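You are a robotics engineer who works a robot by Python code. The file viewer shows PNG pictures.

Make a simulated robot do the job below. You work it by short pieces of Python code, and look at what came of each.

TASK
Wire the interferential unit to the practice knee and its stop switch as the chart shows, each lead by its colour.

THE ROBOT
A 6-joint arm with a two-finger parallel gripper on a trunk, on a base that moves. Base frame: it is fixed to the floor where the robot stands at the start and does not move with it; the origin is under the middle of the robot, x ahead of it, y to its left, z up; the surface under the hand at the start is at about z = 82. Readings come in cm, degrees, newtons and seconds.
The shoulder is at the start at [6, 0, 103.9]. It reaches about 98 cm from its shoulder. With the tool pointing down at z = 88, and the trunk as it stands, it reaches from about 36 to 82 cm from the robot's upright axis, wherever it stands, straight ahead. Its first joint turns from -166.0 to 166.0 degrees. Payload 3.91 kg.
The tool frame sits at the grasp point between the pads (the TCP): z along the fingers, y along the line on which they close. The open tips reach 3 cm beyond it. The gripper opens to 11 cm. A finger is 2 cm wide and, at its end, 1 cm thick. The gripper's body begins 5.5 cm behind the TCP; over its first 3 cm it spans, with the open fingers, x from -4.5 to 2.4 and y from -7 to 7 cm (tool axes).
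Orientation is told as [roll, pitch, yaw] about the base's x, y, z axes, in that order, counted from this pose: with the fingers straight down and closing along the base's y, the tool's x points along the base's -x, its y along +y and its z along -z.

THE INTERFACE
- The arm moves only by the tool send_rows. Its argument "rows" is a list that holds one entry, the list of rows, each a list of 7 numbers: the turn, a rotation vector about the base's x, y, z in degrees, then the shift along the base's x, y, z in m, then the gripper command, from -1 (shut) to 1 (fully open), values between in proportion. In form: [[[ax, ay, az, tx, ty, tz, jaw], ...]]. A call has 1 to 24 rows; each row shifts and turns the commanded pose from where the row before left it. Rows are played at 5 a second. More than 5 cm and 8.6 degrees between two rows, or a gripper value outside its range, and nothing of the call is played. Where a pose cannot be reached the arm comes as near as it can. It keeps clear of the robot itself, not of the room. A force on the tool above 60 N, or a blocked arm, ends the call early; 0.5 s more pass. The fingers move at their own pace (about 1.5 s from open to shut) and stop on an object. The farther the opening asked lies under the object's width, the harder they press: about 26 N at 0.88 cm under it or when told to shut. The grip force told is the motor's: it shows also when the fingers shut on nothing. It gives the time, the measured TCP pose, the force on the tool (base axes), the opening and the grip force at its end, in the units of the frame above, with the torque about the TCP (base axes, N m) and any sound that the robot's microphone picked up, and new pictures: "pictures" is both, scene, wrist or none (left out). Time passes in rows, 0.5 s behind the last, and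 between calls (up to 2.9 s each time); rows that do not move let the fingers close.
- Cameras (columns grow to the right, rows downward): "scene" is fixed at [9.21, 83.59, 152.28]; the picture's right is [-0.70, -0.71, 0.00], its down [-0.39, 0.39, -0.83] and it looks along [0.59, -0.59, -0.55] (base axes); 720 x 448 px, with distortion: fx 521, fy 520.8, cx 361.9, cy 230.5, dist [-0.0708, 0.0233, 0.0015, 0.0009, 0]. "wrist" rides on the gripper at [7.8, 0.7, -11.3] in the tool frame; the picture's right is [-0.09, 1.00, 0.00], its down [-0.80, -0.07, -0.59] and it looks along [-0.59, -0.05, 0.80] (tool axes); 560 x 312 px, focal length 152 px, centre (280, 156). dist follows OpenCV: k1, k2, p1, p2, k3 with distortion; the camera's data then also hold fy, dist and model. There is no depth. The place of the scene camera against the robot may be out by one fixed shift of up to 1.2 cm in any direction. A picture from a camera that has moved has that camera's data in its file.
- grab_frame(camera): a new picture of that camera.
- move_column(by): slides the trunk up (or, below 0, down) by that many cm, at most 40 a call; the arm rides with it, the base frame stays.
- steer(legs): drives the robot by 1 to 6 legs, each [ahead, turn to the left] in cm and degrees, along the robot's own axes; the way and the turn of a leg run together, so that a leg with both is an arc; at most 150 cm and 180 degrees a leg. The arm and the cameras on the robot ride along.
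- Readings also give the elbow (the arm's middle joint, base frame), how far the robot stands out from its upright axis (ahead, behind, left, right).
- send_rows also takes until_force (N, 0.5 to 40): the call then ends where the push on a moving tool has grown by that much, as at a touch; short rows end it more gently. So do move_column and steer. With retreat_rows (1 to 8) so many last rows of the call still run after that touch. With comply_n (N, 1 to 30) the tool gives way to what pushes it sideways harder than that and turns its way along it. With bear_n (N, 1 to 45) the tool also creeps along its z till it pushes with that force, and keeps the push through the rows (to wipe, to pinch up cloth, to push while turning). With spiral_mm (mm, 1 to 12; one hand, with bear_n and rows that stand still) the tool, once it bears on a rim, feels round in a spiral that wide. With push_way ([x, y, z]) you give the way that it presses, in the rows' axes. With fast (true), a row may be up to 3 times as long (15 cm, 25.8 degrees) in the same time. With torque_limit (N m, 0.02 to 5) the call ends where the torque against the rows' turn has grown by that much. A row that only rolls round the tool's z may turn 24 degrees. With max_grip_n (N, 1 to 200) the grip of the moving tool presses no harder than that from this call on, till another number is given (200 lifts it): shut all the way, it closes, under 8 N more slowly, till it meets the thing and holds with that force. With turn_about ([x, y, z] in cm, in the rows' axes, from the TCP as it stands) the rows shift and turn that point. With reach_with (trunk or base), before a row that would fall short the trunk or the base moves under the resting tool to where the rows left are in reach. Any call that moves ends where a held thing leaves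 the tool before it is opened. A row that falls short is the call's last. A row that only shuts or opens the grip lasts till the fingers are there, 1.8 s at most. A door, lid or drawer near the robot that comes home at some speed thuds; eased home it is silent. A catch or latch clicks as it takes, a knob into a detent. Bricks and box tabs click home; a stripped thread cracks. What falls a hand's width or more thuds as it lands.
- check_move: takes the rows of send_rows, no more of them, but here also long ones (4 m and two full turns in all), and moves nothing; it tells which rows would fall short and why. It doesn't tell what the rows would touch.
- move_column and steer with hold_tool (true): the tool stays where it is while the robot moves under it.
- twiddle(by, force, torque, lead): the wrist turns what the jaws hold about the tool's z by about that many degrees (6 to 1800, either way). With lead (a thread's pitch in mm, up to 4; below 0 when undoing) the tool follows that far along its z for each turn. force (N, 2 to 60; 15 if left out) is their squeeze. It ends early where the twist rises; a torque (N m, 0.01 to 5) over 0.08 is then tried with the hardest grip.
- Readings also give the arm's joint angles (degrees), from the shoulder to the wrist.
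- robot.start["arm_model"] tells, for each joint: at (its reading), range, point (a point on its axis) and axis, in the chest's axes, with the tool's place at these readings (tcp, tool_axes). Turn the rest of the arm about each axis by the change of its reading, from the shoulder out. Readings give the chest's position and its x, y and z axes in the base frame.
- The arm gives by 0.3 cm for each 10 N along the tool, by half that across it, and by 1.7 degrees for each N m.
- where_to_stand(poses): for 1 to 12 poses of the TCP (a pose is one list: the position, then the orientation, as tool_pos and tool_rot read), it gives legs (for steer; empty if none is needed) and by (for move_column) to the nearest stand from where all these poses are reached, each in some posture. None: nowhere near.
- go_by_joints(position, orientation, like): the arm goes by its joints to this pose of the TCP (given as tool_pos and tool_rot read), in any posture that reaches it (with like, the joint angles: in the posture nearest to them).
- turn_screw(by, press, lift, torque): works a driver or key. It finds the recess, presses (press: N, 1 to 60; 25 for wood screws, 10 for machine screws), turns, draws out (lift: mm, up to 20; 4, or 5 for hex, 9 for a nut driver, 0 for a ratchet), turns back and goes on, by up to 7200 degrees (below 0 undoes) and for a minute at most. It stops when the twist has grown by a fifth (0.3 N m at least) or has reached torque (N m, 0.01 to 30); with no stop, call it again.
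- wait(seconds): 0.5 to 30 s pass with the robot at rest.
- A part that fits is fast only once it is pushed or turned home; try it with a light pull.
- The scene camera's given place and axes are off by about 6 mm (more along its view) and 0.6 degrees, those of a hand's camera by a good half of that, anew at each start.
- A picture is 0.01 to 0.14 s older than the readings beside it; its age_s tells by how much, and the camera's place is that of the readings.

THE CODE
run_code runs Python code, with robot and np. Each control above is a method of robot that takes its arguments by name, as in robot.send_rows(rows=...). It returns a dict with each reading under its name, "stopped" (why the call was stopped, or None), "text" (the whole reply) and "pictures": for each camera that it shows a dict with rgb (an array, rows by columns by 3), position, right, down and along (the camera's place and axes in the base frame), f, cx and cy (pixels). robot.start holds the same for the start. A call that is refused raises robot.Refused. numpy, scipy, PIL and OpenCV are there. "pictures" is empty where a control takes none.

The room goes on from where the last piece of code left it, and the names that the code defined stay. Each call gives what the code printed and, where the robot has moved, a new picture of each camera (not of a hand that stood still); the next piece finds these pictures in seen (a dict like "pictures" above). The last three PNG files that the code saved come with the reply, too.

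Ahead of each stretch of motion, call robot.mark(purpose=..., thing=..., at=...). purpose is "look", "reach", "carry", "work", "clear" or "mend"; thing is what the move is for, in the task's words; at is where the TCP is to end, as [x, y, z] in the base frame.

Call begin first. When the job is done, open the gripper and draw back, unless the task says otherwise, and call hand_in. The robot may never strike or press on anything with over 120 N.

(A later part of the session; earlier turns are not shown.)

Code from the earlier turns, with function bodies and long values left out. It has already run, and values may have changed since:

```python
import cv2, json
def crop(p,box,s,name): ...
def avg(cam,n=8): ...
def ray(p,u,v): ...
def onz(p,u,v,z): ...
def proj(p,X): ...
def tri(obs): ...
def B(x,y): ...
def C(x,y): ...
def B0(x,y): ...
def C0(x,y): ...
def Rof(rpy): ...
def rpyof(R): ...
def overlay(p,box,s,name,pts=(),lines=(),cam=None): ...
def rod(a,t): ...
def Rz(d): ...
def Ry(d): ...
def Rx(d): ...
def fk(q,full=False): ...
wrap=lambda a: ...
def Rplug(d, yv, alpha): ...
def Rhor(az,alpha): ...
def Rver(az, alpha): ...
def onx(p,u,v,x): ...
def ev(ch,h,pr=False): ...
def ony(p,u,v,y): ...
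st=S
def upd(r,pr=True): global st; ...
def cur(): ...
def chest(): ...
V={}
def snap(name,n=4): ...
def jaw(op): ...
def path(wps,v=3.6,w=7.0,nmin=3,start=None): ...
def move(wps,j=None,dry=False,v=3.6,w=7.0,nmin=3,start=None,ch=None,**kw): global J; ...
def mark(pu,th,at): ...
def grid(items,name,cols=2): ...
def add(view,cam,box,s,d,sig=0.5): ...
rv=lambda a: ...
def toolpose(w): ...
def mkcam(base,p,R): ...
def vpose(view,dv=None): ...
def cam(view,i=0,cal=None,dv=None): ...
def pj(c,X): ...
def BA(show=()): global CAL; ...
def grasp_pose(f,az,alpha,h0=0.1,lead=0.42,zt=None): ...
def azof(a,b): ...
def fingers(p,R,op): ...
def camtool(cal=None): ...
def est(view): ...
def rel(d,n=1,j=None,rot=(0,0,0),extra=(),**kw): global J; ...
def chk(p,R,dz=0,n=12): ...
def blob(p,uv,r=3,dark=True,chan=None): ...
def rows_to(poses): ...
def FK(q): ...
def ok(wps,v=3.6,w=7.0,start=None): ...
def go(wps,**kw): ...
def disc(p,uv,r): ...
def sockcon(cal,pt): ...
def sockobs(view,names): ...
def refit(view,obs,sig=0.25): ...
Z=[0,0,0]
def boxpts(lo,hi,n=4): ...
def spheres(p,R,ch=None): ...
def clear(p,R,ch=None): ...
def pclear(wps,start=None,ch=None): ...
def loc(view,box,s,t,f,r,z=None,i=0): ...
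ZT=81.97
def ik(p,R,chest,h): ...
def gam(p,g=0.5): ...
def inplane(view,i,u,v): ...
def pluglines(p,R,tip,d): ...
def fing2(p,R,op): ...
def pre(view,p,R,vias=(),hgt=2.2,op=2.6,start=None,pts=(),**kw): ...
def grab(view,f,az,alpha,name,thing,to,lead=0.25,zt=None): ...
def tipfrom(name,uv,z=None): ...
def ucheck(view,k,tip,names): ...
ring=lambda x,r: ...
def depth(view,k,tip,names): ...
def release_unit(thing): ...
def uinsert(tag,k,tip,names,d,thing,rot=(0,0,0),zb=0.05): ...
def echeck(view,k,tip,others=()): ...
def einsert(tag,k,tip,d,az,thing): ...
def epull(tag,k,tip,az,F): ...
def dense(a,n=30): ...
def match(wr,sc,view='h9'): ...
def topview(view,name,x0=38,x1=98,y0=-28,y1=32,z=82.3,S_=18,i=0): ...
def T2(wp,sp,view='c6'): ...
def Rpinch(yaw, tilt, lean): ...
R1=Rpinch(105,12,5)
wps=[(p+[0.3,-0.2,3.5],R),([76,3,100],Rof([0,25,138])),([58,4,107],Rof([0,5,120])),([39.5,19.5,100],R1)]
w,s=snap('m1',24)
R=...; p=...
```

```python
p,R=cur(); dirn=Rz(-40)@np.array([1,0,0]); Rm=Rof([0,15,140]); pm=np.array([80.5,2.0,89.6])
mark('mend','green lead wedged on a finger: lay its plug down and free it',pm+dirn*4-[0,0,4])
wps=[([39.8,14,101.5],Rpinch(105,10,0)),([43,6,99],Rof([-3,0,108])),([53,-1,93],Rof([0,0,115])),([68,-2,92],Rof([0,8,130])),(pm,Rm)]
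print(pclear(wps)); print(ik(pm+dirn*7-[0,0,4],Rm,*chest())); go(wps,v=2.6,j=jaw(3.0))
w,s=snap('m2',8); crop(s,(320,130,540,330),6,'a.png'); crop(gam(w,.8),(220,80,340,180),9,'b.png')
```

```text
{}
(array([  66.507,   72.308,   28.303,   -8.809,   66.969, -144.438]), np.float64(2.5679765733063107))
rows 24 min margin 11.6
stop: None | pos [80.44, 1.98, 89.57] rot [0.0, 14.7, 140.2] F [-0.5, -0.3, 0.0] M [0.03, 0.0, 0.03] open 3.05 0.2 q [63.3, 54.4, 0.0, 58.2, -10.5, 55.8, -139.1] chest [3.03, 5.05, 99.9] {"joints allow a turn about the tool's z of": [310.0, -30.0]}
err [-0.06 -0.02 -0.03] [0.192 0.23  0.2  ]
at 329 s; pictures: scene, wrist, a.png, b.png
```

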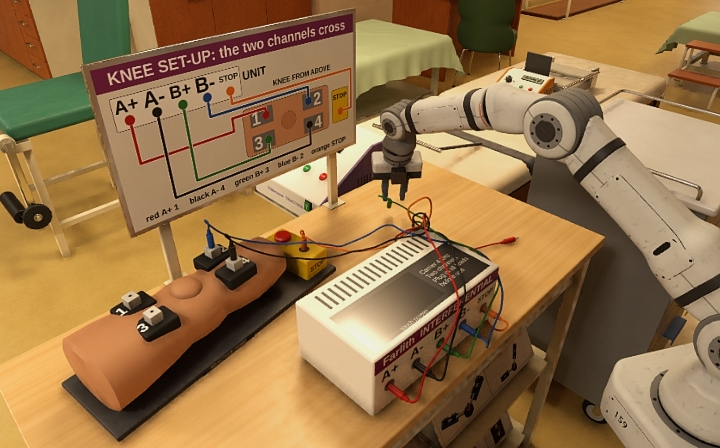

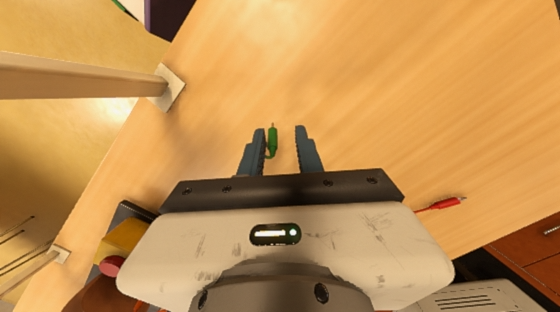

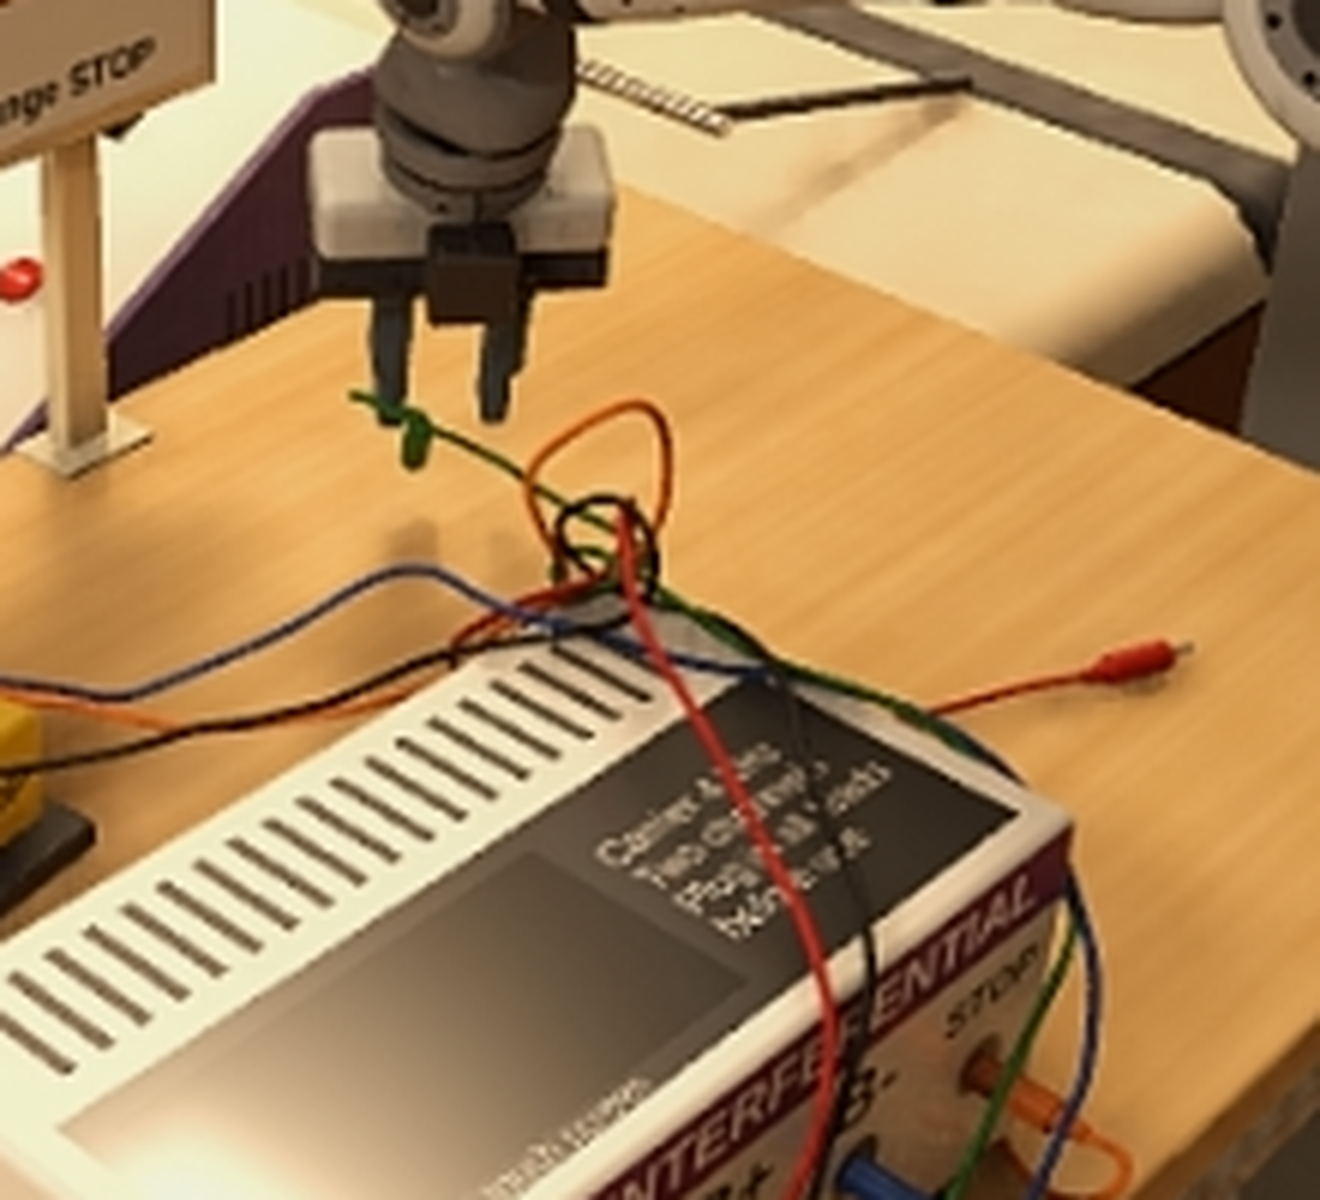

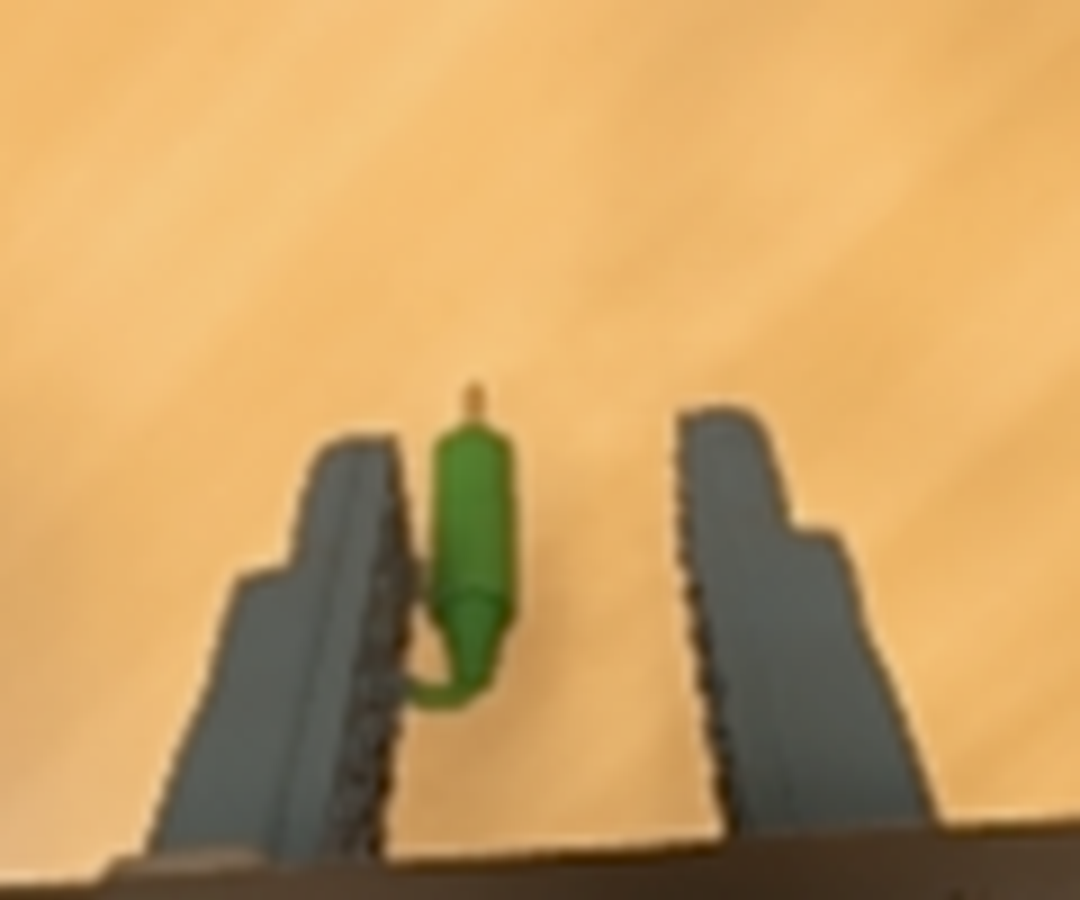

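```python
go([(pm+[0,0,-1.5],Rm),(pm-dirn*1.5+[0,0,-4.0],Rm)],v=1.0)
d2=Rz(-50)@np.array([1,0,0]); p,R=cur(); print(ik(p+d2*7,R,*chest()))
r=rel(d2*7,14,until_force=5,extra=[Z]*2)
w,s=snap('m3',8); crop(s,(320,130,540,330),6,'a.png'); crop(gam(w,.8),(220,80,340,180),9,'b.png')
```

```text
rows 7 min margin 18.6
stop: None | pos [79.27, 3.13, 85.52] rot [0.0, 15.3, 139.5] F [0.3, 0.1, 0.6] M [-0.01, -0.02, 0.03] open 3.05 0.1 q [62.4, 54.7, 0.0, 64.1, -12.2, 49.6, -135.6] chest [3.03, 5.05, 99.9] {"joints allow a turn about the tool's z of": [300.0, -30.0]}
err [-0.081  0.166 -0.08 ] [-0.194 -0.229 -0.5  ]
(array([  66.427,   64.959,   43.525,   -9.797,   59.048, -142.297]), np.float64(9.143804056853668))
stop: None | pos [83.72, -2.3, 85.76] rot [0.0, 15.2, 139.8] F [-1.1, 0.6, 0.4] M [0.02, 0.02, 0.06] open 3.05 0.0 q [66.4, 64.5, 0.0, 44.1, -9.6, 59.0, -142.8] chest [3.02, 5.06, 99.91] {'mean force': [-1.33, 0.4, 0.74], "joints allow a turn about the tool's z of": [310.0, -30.0]}
at 334 s; pictures: scene, wrist, a.png, b.png
```

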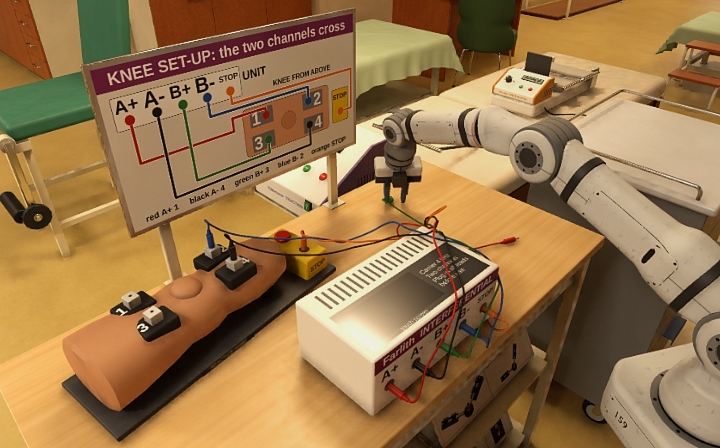

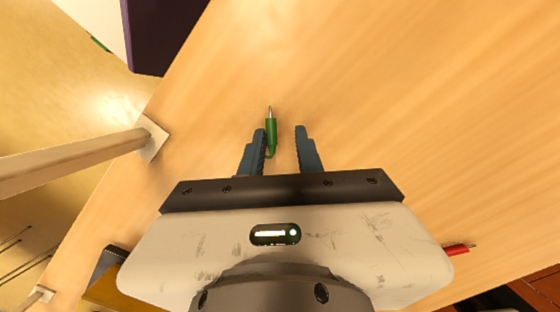

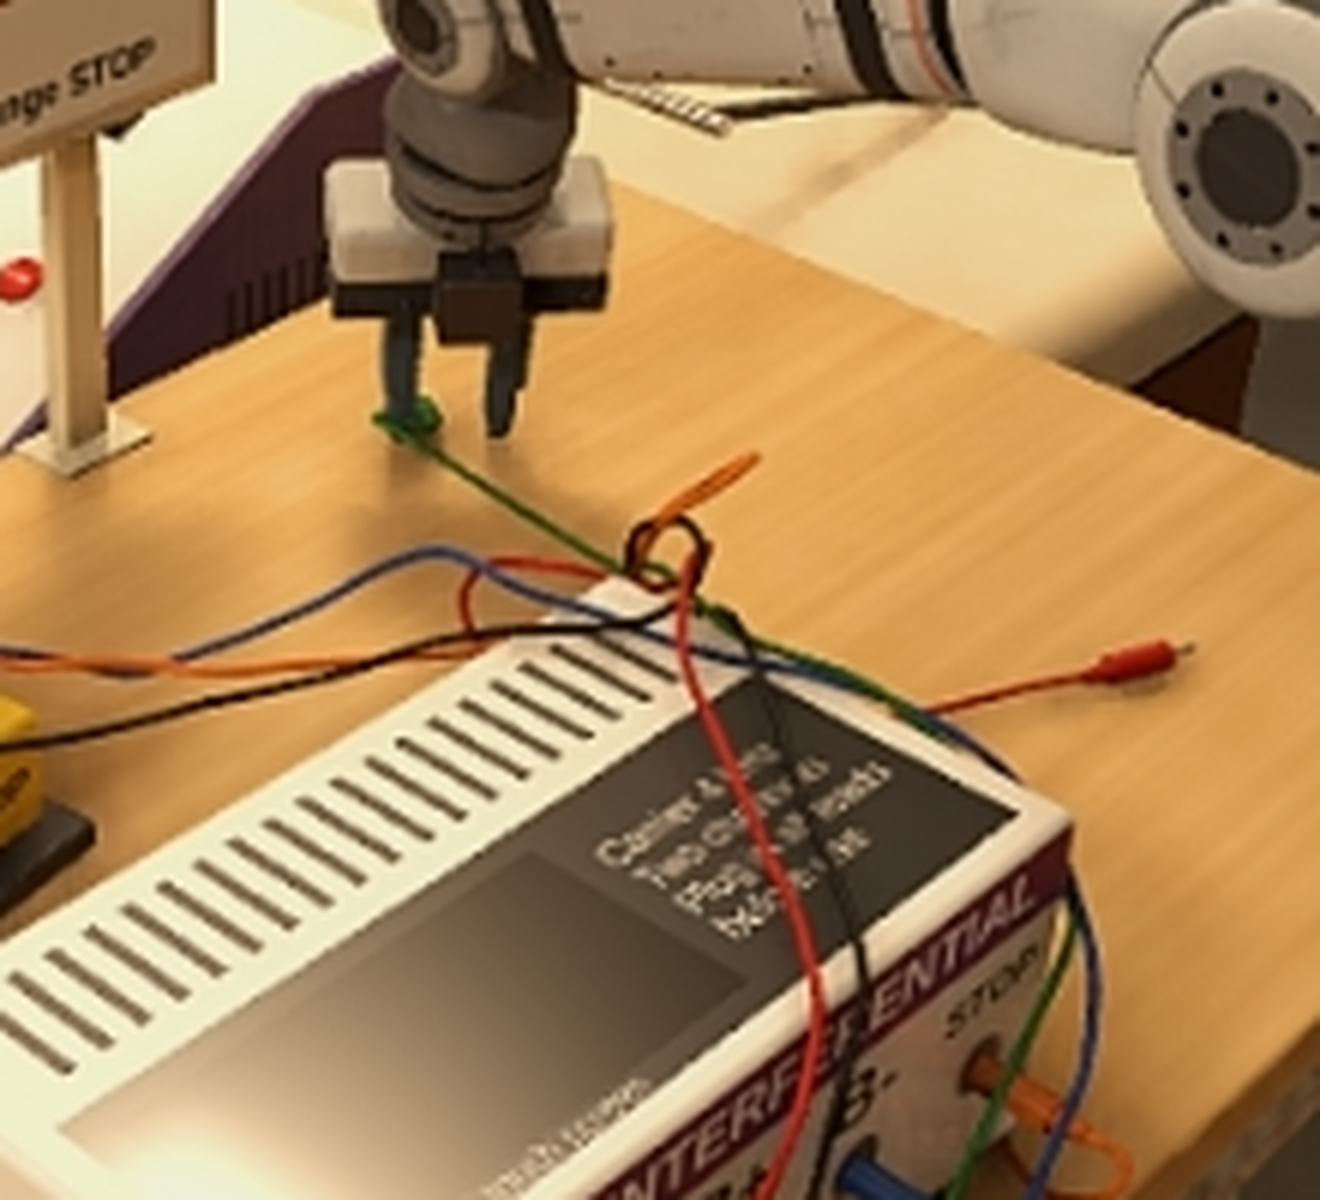

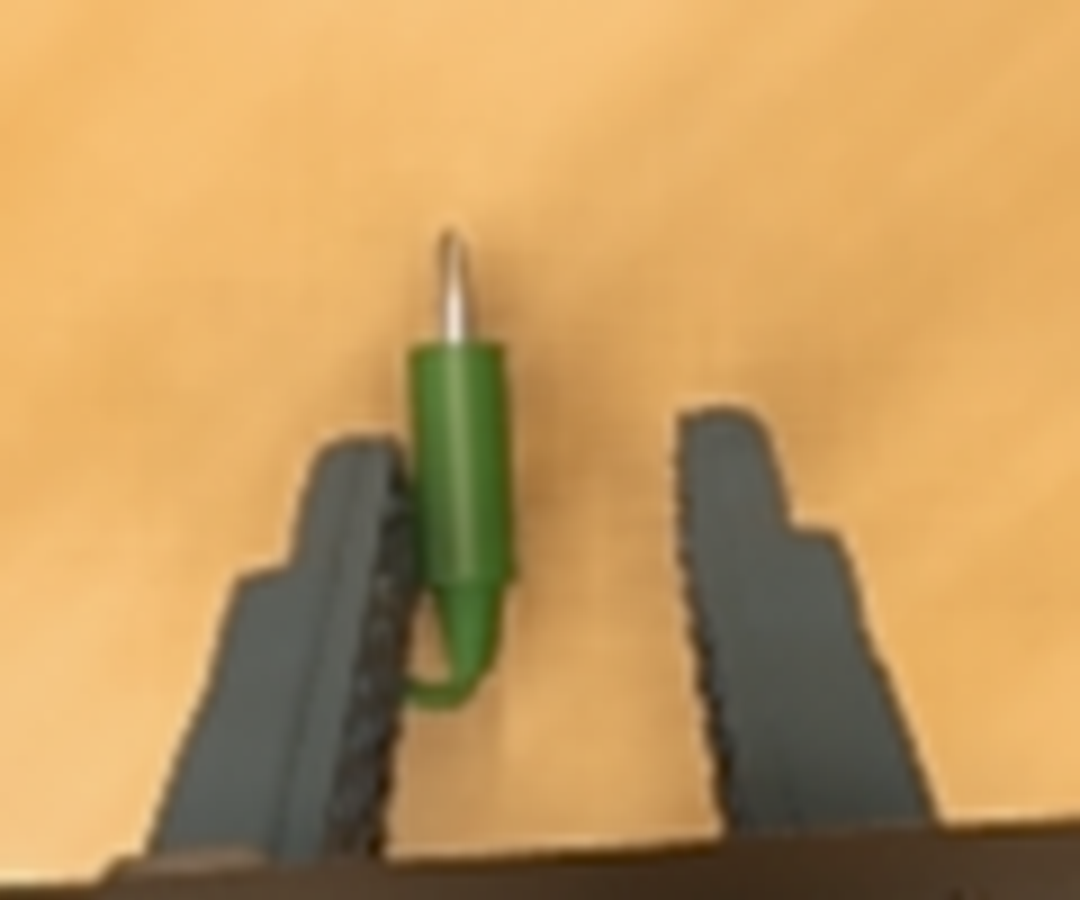

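```python
d2=Rz(-55)@np.array([1,0,0]); p,R=cur(); print(ik(p+d2*4.5,R,*chest()))
r=rel(d2*4.5,18,until_force=5,extra=[Z]*2)
w,s=snap('m4',8); crop(s,(180,130,540,420),4,'a.png'); grid([(gam(w,.7),(240,95,300,175),10),(gam(s,.7),(375,180,405,220),20)],'b.png')
```

```text
(None, np.float64(-10.089093889021626))
stop: stopped in row 15: the force on the tool changed by as much as was asked; the commanded pose now lies on the row's line, as far along as the tool got | pos [85.4, -4.75, 85.85] rot [0.0, 14.9, 140.3] F [-3.5, 2.1, 1.2] M [0.06, -0.01, 0.08] open 3.06 0.1 q [68.1, 71.1, 0.0, 30.4, -8.2, 65.9, -146.5] chest [3.13, 5.05, 99.81] {"joints allow a turn about the tool's z of": [310.0, -20.0], 'stopped in row 15': "the force on the tool changed by as much as was asked; the commanded pose now lies on the row's line, as far along as the tool got"}
at 338 s; pictures: scene, wrist, a.png, b.png
```

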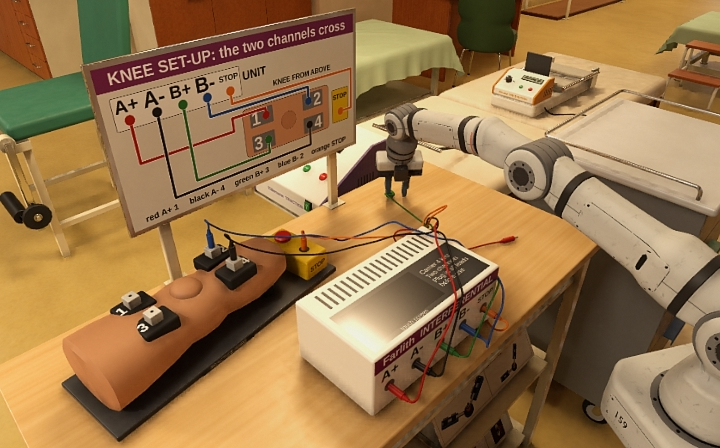

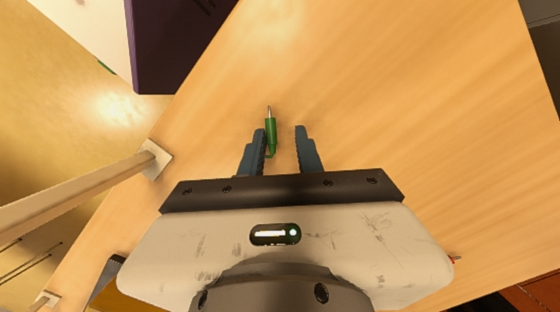

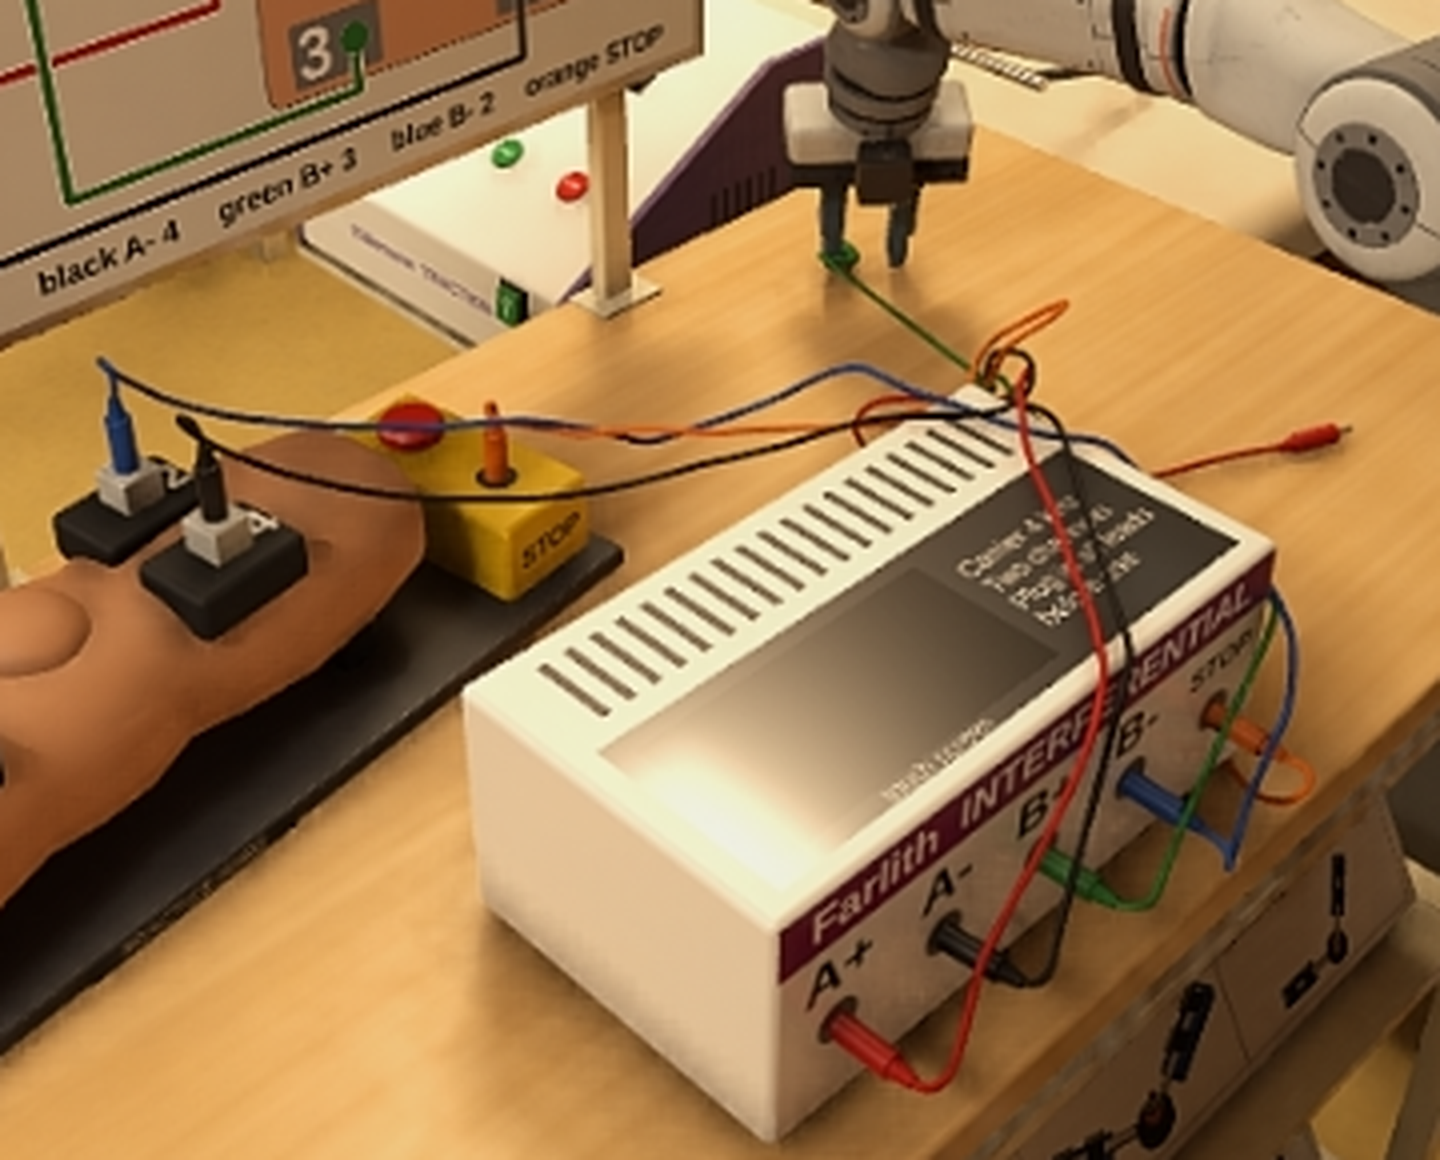

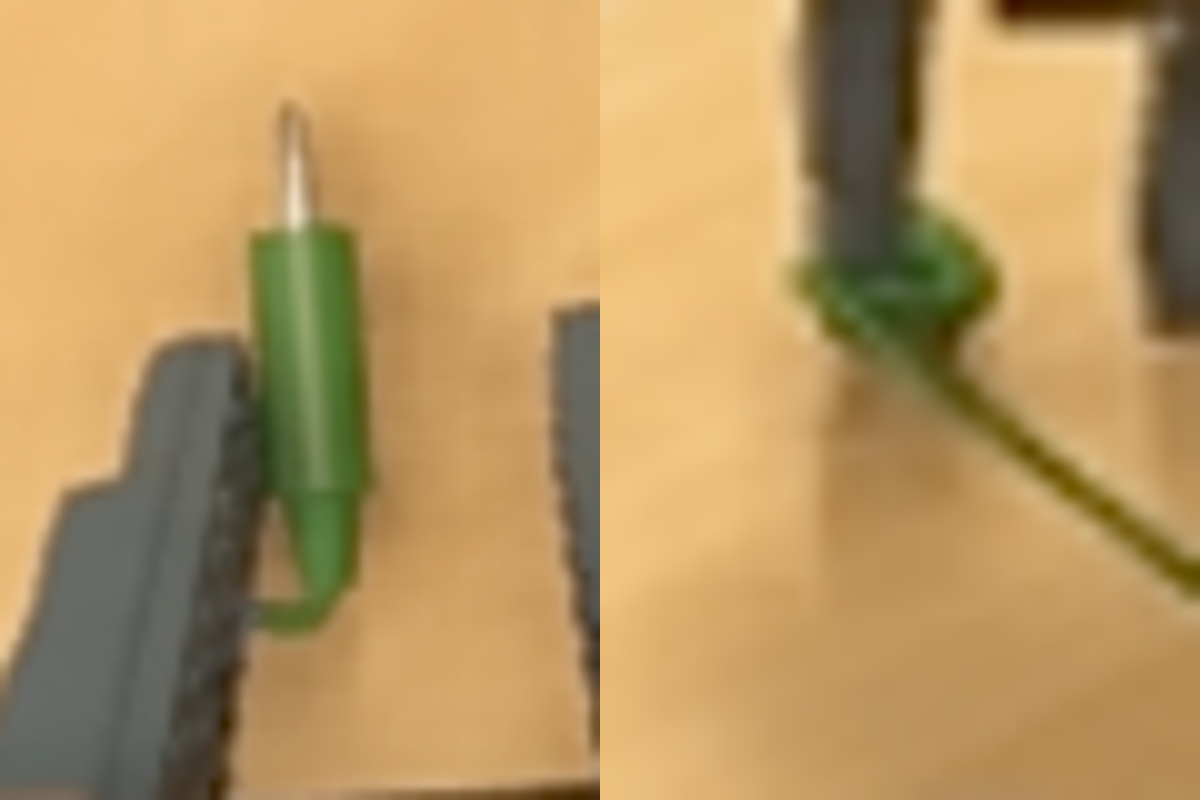

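```python
def shift(v0,v1,box):
    a=cv2.cvtColor(V[v0][1]['rgb'],cv2.COLOR_RGB2GRAY).astype('f4')[box[1]:box[3],box[0]:box[2]]; b=cv2.cvtColor(V[v1][1]['rgb'],cv2.COLOR_RGB2GRAY).astype('f4')[box[1]:box[3],box[0]:box[2]]
    W=np.eye(2,3,dtype='f4'); cc,W=cv2.findTransformECC(a,b,W,cv2.MOTION_TRANSLATION); return W[:,2].round(2),round(cc,2)
for v in ('c0','h9','c5','c6','m2','m4'):
    print(v,'unit FL',shift('v0',v,(355,352,380,420)),'unit RL',shift('v0',v,(290,285,330,365)),'knee',shift('v0',v,(55,285,180,440)),'switch',shift('v0',v,(300,262,340,285)))
def T3(view,wp,sp):
    X,e=T2(wp,sp,view); p,R=vpose(view); return X,e,R.T@(X-p)
p,R=vpose('m4'); X=onz(cam('m4'),240+29,95+10,82.15); print(R.T@(X-p))
for yaw in (30,45,60,75):
    R=Rver(yaw,53); pp=np.array([76,3,ZT])-R@[3,0,4.7]; print(yaw,pp,ik(pp,R,*chest()),clear(pp,R))
```

```text
c0 unit FL (array([-0.02,  0.02], dtype=float32), 1.0) unit RL (array([-0.02, -0.  ], dtype=float32), 1.0) knee (array([0.03, 0.01], dtype=float32), 1.0) switch (array([-0.05, -0.06], dtype=float32), 1.0)
h9 unit FL (array([-0.01,  0.01], dtype=float32), 1.0) unit RL (array([-0.03,  0.01], dtype=float32), 1.0) knee (array([ 0.02, -0.01], dtype=float32), 1.0) switch (array([-0.05,  0.02], dtype=float32), 1.0)
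c5 unit FL (array([ 0.02, -0.05], dtype=float32), 1.0) unit RL (array([-0.02,  0.02], dtype=float32), 1.0) knee (array([ 0.  , -0.01], dtype=float32), 1.0) switch (array([-0.14, -0.07], dtype=float32), 0.97)
c6 unit FL (array([-0.03, -0.01], dtype=float32), 1.0) unit RL (array([-0.02,  0.02], dtype=float32), 1.0) knee (array([ 0.  , -0.01], dtype=float32), 1.0) switch (array([-0.5 ,  0.37], dtype=float32), 0.96)
m2 unit FL (array([-0.02,  0.01], dtype=float32), 1.0) unit RL (array([-0.01,  0.03], dtype=float32), 1.0) knee (array([ 0.01, -0.  ], dtype=float32), 1.0) switch (array([-0.03, -0.03], dtype=float32), 1.0)
m4 unit FL (array([0.03, 0.  ], dtype=float32), 1.0) unit RL (array([-0.04,  0.02], dtype=float32), 1.0) knee (array([ 0.02, -0.  ], dtype=float32), 1.0) switch (array([-0.  , -0.03], dtype=float32), 1.0)
[ 2.888 -0.976  4.487]
30 [74.313  2.026 87.194] (array([  76.386,   43.746,   97.719,   95.1  ,   35.826, -129.014]), np.float64(42.98608006831185)) {'table': (3.2, 'cam')}
45 [74.622  1.622 87.194] (array([  79.032,   47.895,   88.777,   77.251,   47.668, -123.069]), np.float64(48.9305235827254)) {'table': (3.2, 'cam')}
60 [75.026  1.313 87.194] (array([  80.334,   53.318,   77.212,   64.578,   60.805, -120.733]), np.float64(37.36486414728839)) {'table': (3.2, 'cam')}
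75 [75.496  1.118 87.194] (array([  80.448,   60.168,   62.742,   55.291,   75.079, -120.214]), np.float64(23.023082272563087)) {'table': (3.2, 'cam')}
at 338 s; pictures: none, as the robot has not moved
```

```python
Rs=Rver(50,53); tps=np.array([2.9,0,4.5]); ps=np.array([76,3,ZT])-Rs@tps
mark('mend','green lead wedged on a finger: push its plug back on the table',ps)
rel([-2.5,3,0],4); rel([0,0,0],1,j=-1); w,s=snap('m5',4); print(st['opening'])
p,R=cur()
wps=[(p+[-1.5,1,3],Rof([0,8,132])),([78,1,91],Rof([0,-22,92])),(ps+[0,0,2.5],Rs),(ps+[0,0,0.7],Rs)]
print(pclear(wps))
if st['opening']>0.9: go(wps,v=2.5)
w,s=snap('m6',8); crop(s,(320,110,540,310),6,'a.png'); grid([(gam(V['m5'][0],.7),(250,90,310,175),10),(gam(w,.7),(250,90,310,175),10)],'b.png')
```

```text
stop: None | pos [82.97, -1.71, 85.66] rot [0.0, 15.4, 139.7] F [0.5, -0.2, 0.3] M [0.0, -0.01, 0.01] open 3.07 0.1 q [66.0, 62.3, 0.0, 48.5, -10.1, 56.5, -141.8] chest [3.17, 5.04, 99.81] {"joints allow a turn about the tool's z of": [310.0, -30.0]}
stop: None | pos [82.97, -1.73, 85.65] rot [-0.1, 15.3, 139.8] F [0.8, -0.2, 0.6] M [-0.01, 0.0, 0.01] open 1.09 26.2 q [66.0, 62.3, 0.0, 48.5, -10.1, 56.6, -141.8] chest [3.17, 5.04, 99.82] {'mean force': [0.06, -0.21, 0.42], "joints allow a turn about the tool's z of": [310.0, -30.0]}
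1.09
{'chart': (5.1, 'body'), 'table': (3.7, 'cam')}
rows 19 min margin 6.3
stop: None | pos [75.07, 1.54, 87.63] rot [0.0, -53.2, 49.9] F [-0.3, -0.1, 0.2] M [0.0, 0.02, 0.0] open 1.09 25.7 q [79.5, 49.3, 0.0, 84.9, 72.4, 52.2, -121.5] chest [3.18, 5.03, 99.82] {"joints allow a turn about the tool's z of": [290.0, -50.0]}
err [ 0.258 -0.044 -0.064] [ 0.153 -0.129 -0.1  ]
at 344 s; pictures: scene, wrist, a.png, b.png
```

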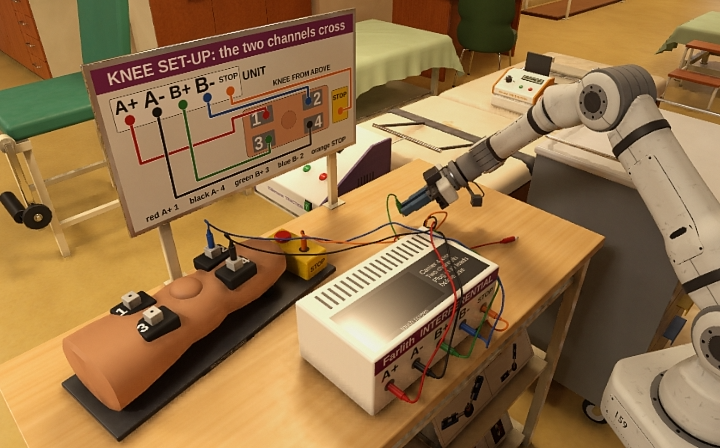

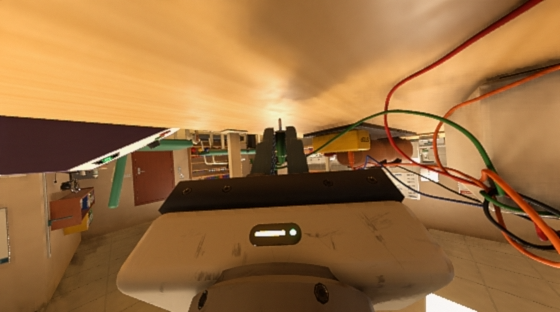

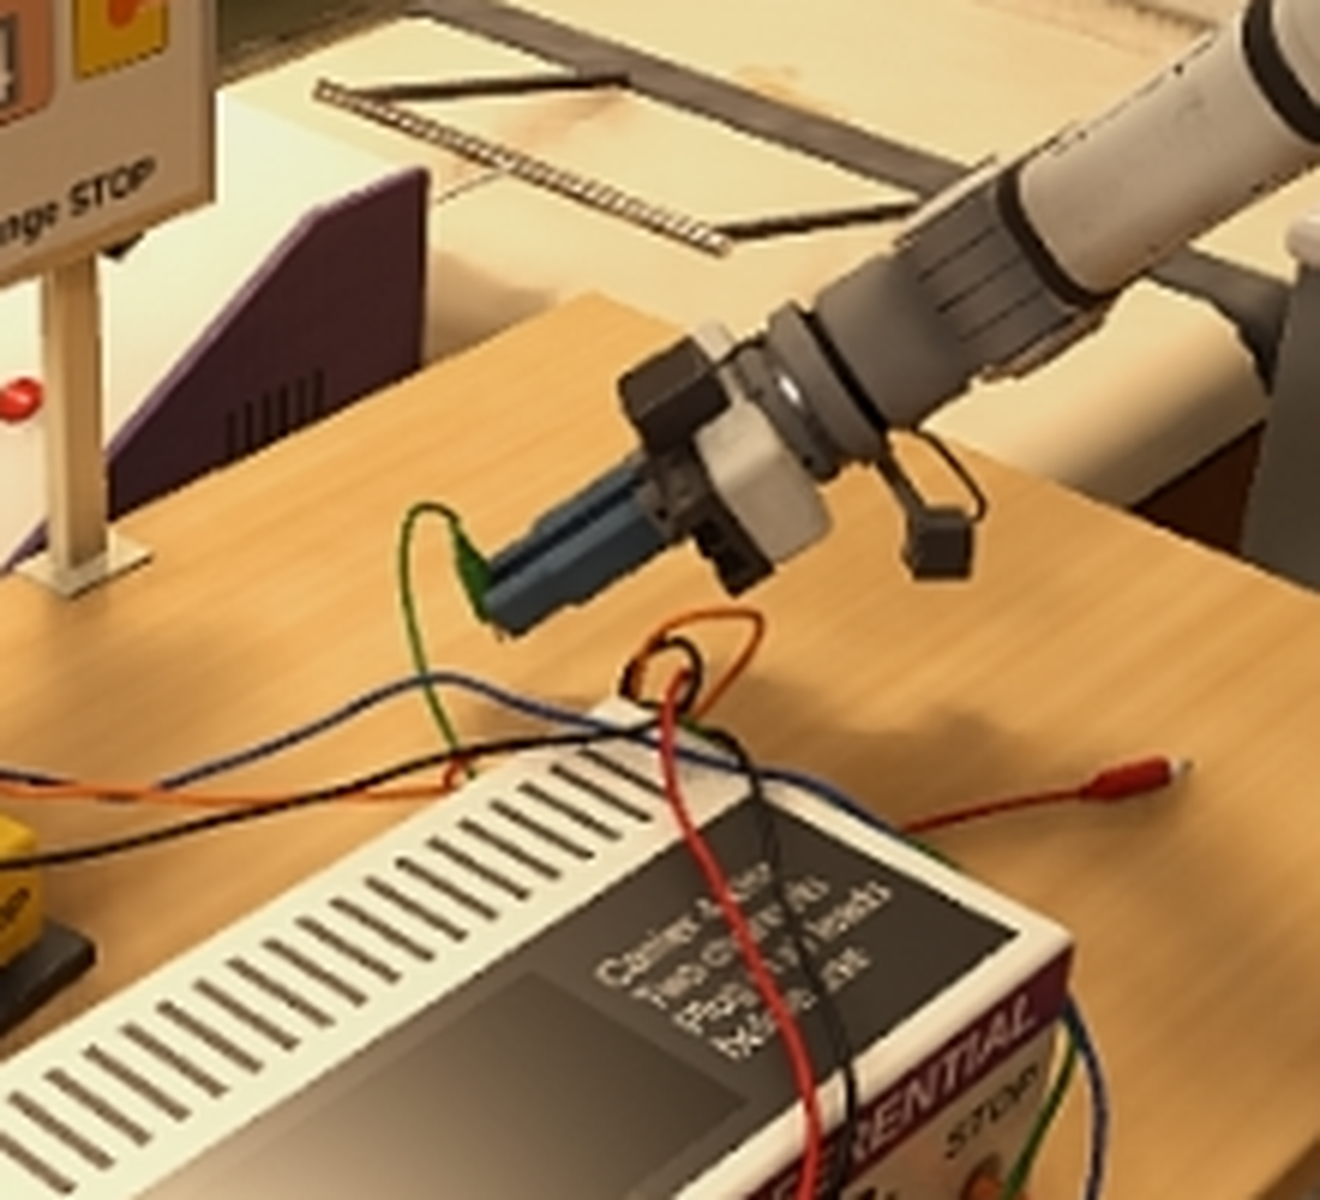

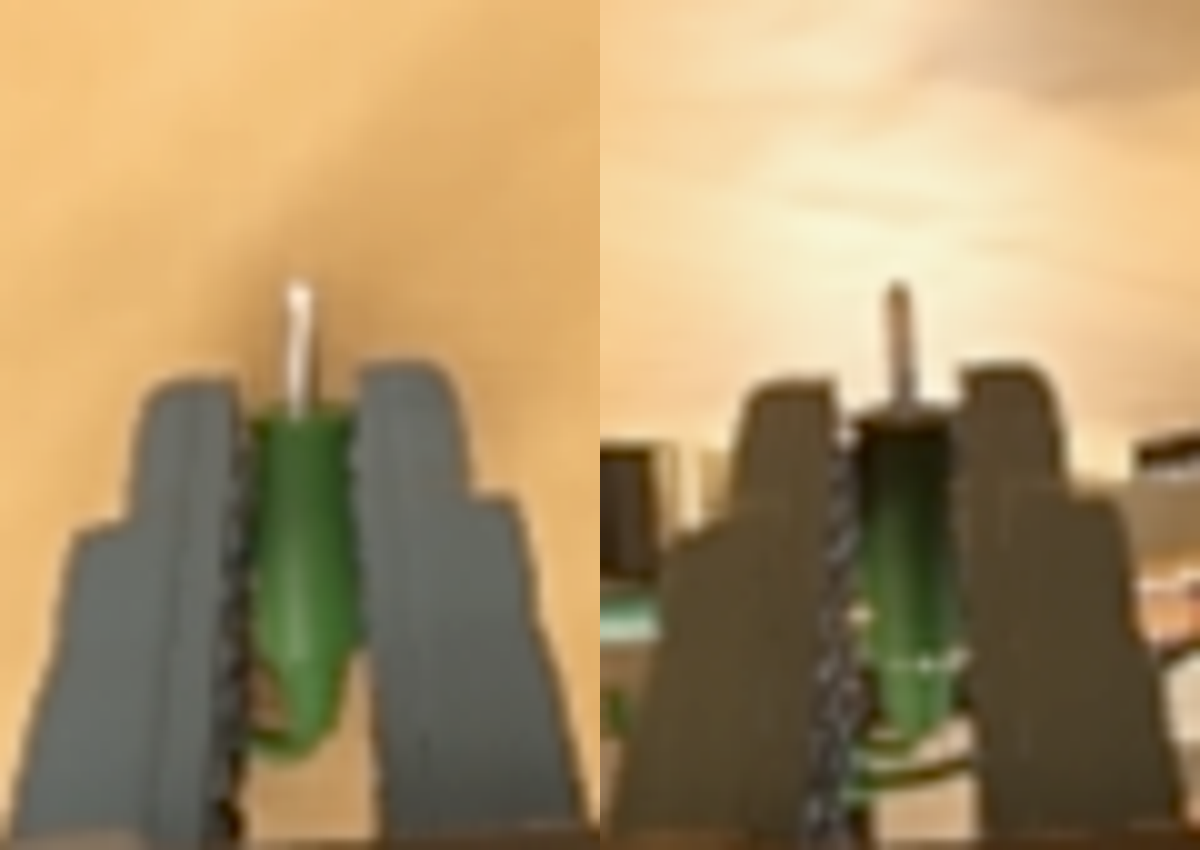

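```python
w,s=snap('m6',24)
grid([(gam(s,.7),(380,185,420,225),16),(gam(V['m5'][1],.7),(375,180,415,220),16)],'a.png'); crop(gam(w,.5),(240,110,330,180),14,'b.png')
print(inplane('m6',1,320+455/6,110+528/6),inplane('m6',1,320+503/6,110+640/6))
```

```text
[-3.735  0.     2.176] [1.789 0.    3.632]
at 344 s; pictures: a.png, b.png
```

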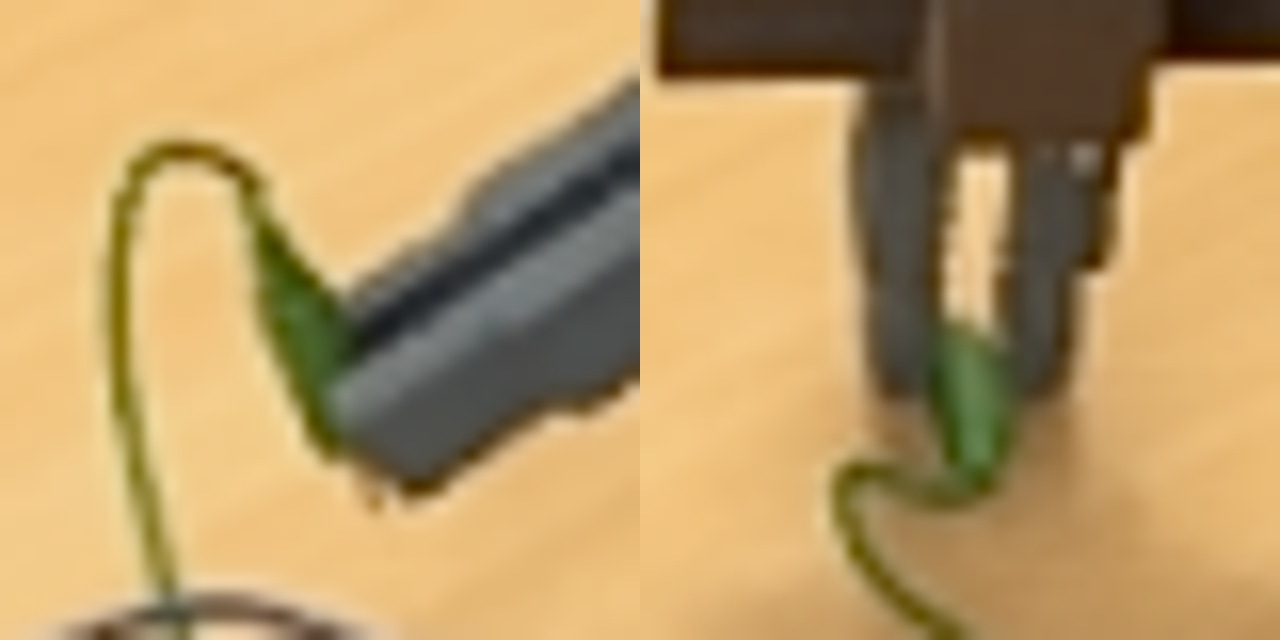

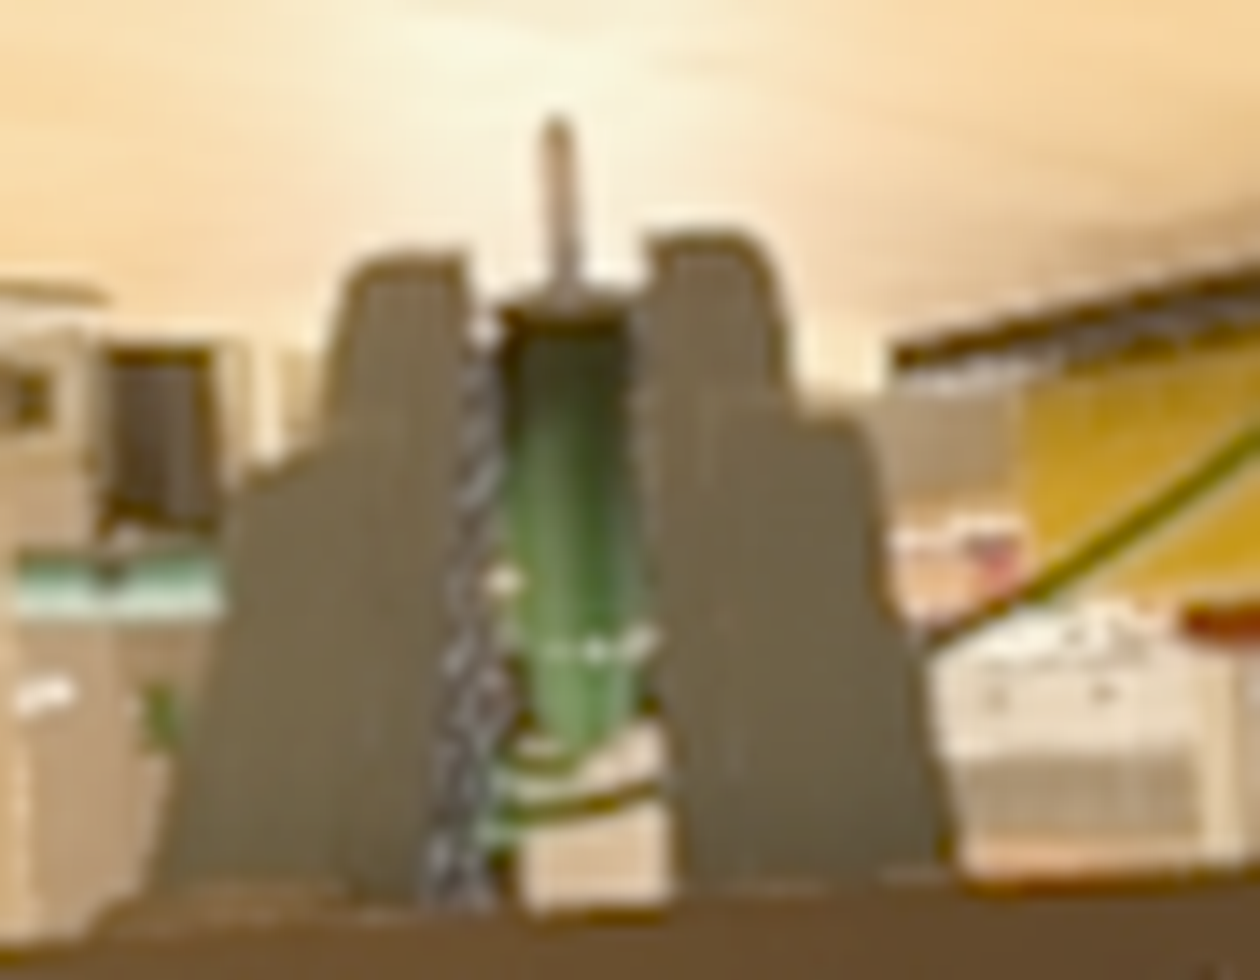

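```python
Rl=Rof([0,15,146]); pl=np.array([82.5,3.0,85.65])
mark('mend','green lead caught on the unit corner: lay its plug down',pl)
wps=[([77.5,2,90.5],Rof([0,-30,80])),(pl+[-1.5,0.3,3],Rof([0,8,135])),(pl+[0,0,0.7],Rl)]
print(pclear(wps)); go(wps,v=2.5)
r=rel([0,0,-1.0],7,until_force=2.5,extra=[[0,0,0.04]],retreat_rows=1)
rel([0,0,0],1,j=jaw(2.6),extra=[Z]); rel([0,0,4],3)
w,s=snap('m7',6); crop(s,(320,130,540,330),6,'a.png'); crop(gam(w,.8),(220,70,340,180),9,'b.png')
```

```text
{'table': (3.6, 'cam'), 'chart': (3.7, 'cam'), 'post': (5.9, 'body')}
rows 19 min margin 9.7
stop: None | pos [82.3, 3.03, 86.35] rot [0.3, 15.2, 146.0] F [0.0, 0.8, -0.1] M [0.02, -0.03, 0.01] open 1.09 26.1 q [62.6, 59.1, 0.0, 53.7, -9.8, 54.5, -144.4] chest [3.17, 5.05, 99.82] {"joints allow a turn about the tool's z of": [310.0, -20.0]}
err [-0.2   0.03 -0.  ] [-0.352 -0.004 -0.078]
stop: stopped in row 8: the force on the tool changed by as much as was asked; the commanded pose now lies on the row's line, as far along as the tool got | pos [82.41, 2.99, 85.75] rot [0.2, 15.2, 145.9] F [0.2, 0.1, 1.6] M [-0.02, 0.0, -0.02] open 1.09 25.8 q [62.6, 59.7, 0.0, 53.8, -9.9, 53.8, -144.2] chest [3.16, 5.04, 99.81] {"joints allow a turn about the tool's z of": [310.0, -20.0], 'stopped in row 8': "the force on the tool changed by as much as was asked; the commanded pose now lies on the row's line, as far along as the tool got"}
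stop: None | pos [82.42, 3.0, 85.72] rot [0.3, 15.2, 145.9] F [-0.6, -0.2, -0.4] M [-0.04, -0.02, -0.03] open 2.6 0.0 q [62.6, 59.7, 0.0, 53.8, -9.9, 53.8, -144.1] chest [3.17, 5.04, 99.81] {'mean force': [-0.09, 0.05, 0.26], "joints allow a turn about the tool's z of": [310.0, -20.0]}
stop: None | pos [82.24, 2.98, 89.68] rot [0.2, 15.3, 146.0] F [0.9, 0.3, 0.6] M [0.05, -0.02, -0.04] open 2.6 0.1 q [62.6, 57.2, 0.0, 52.4, -9.4, 57.6, -145.0] chest [3.17, 5.04, 99.81] {"joints allow a turn about the tool's z of": [310.0, -20.0]}
at 352 s; pictures: scene, wrist, a.png, b.png
```

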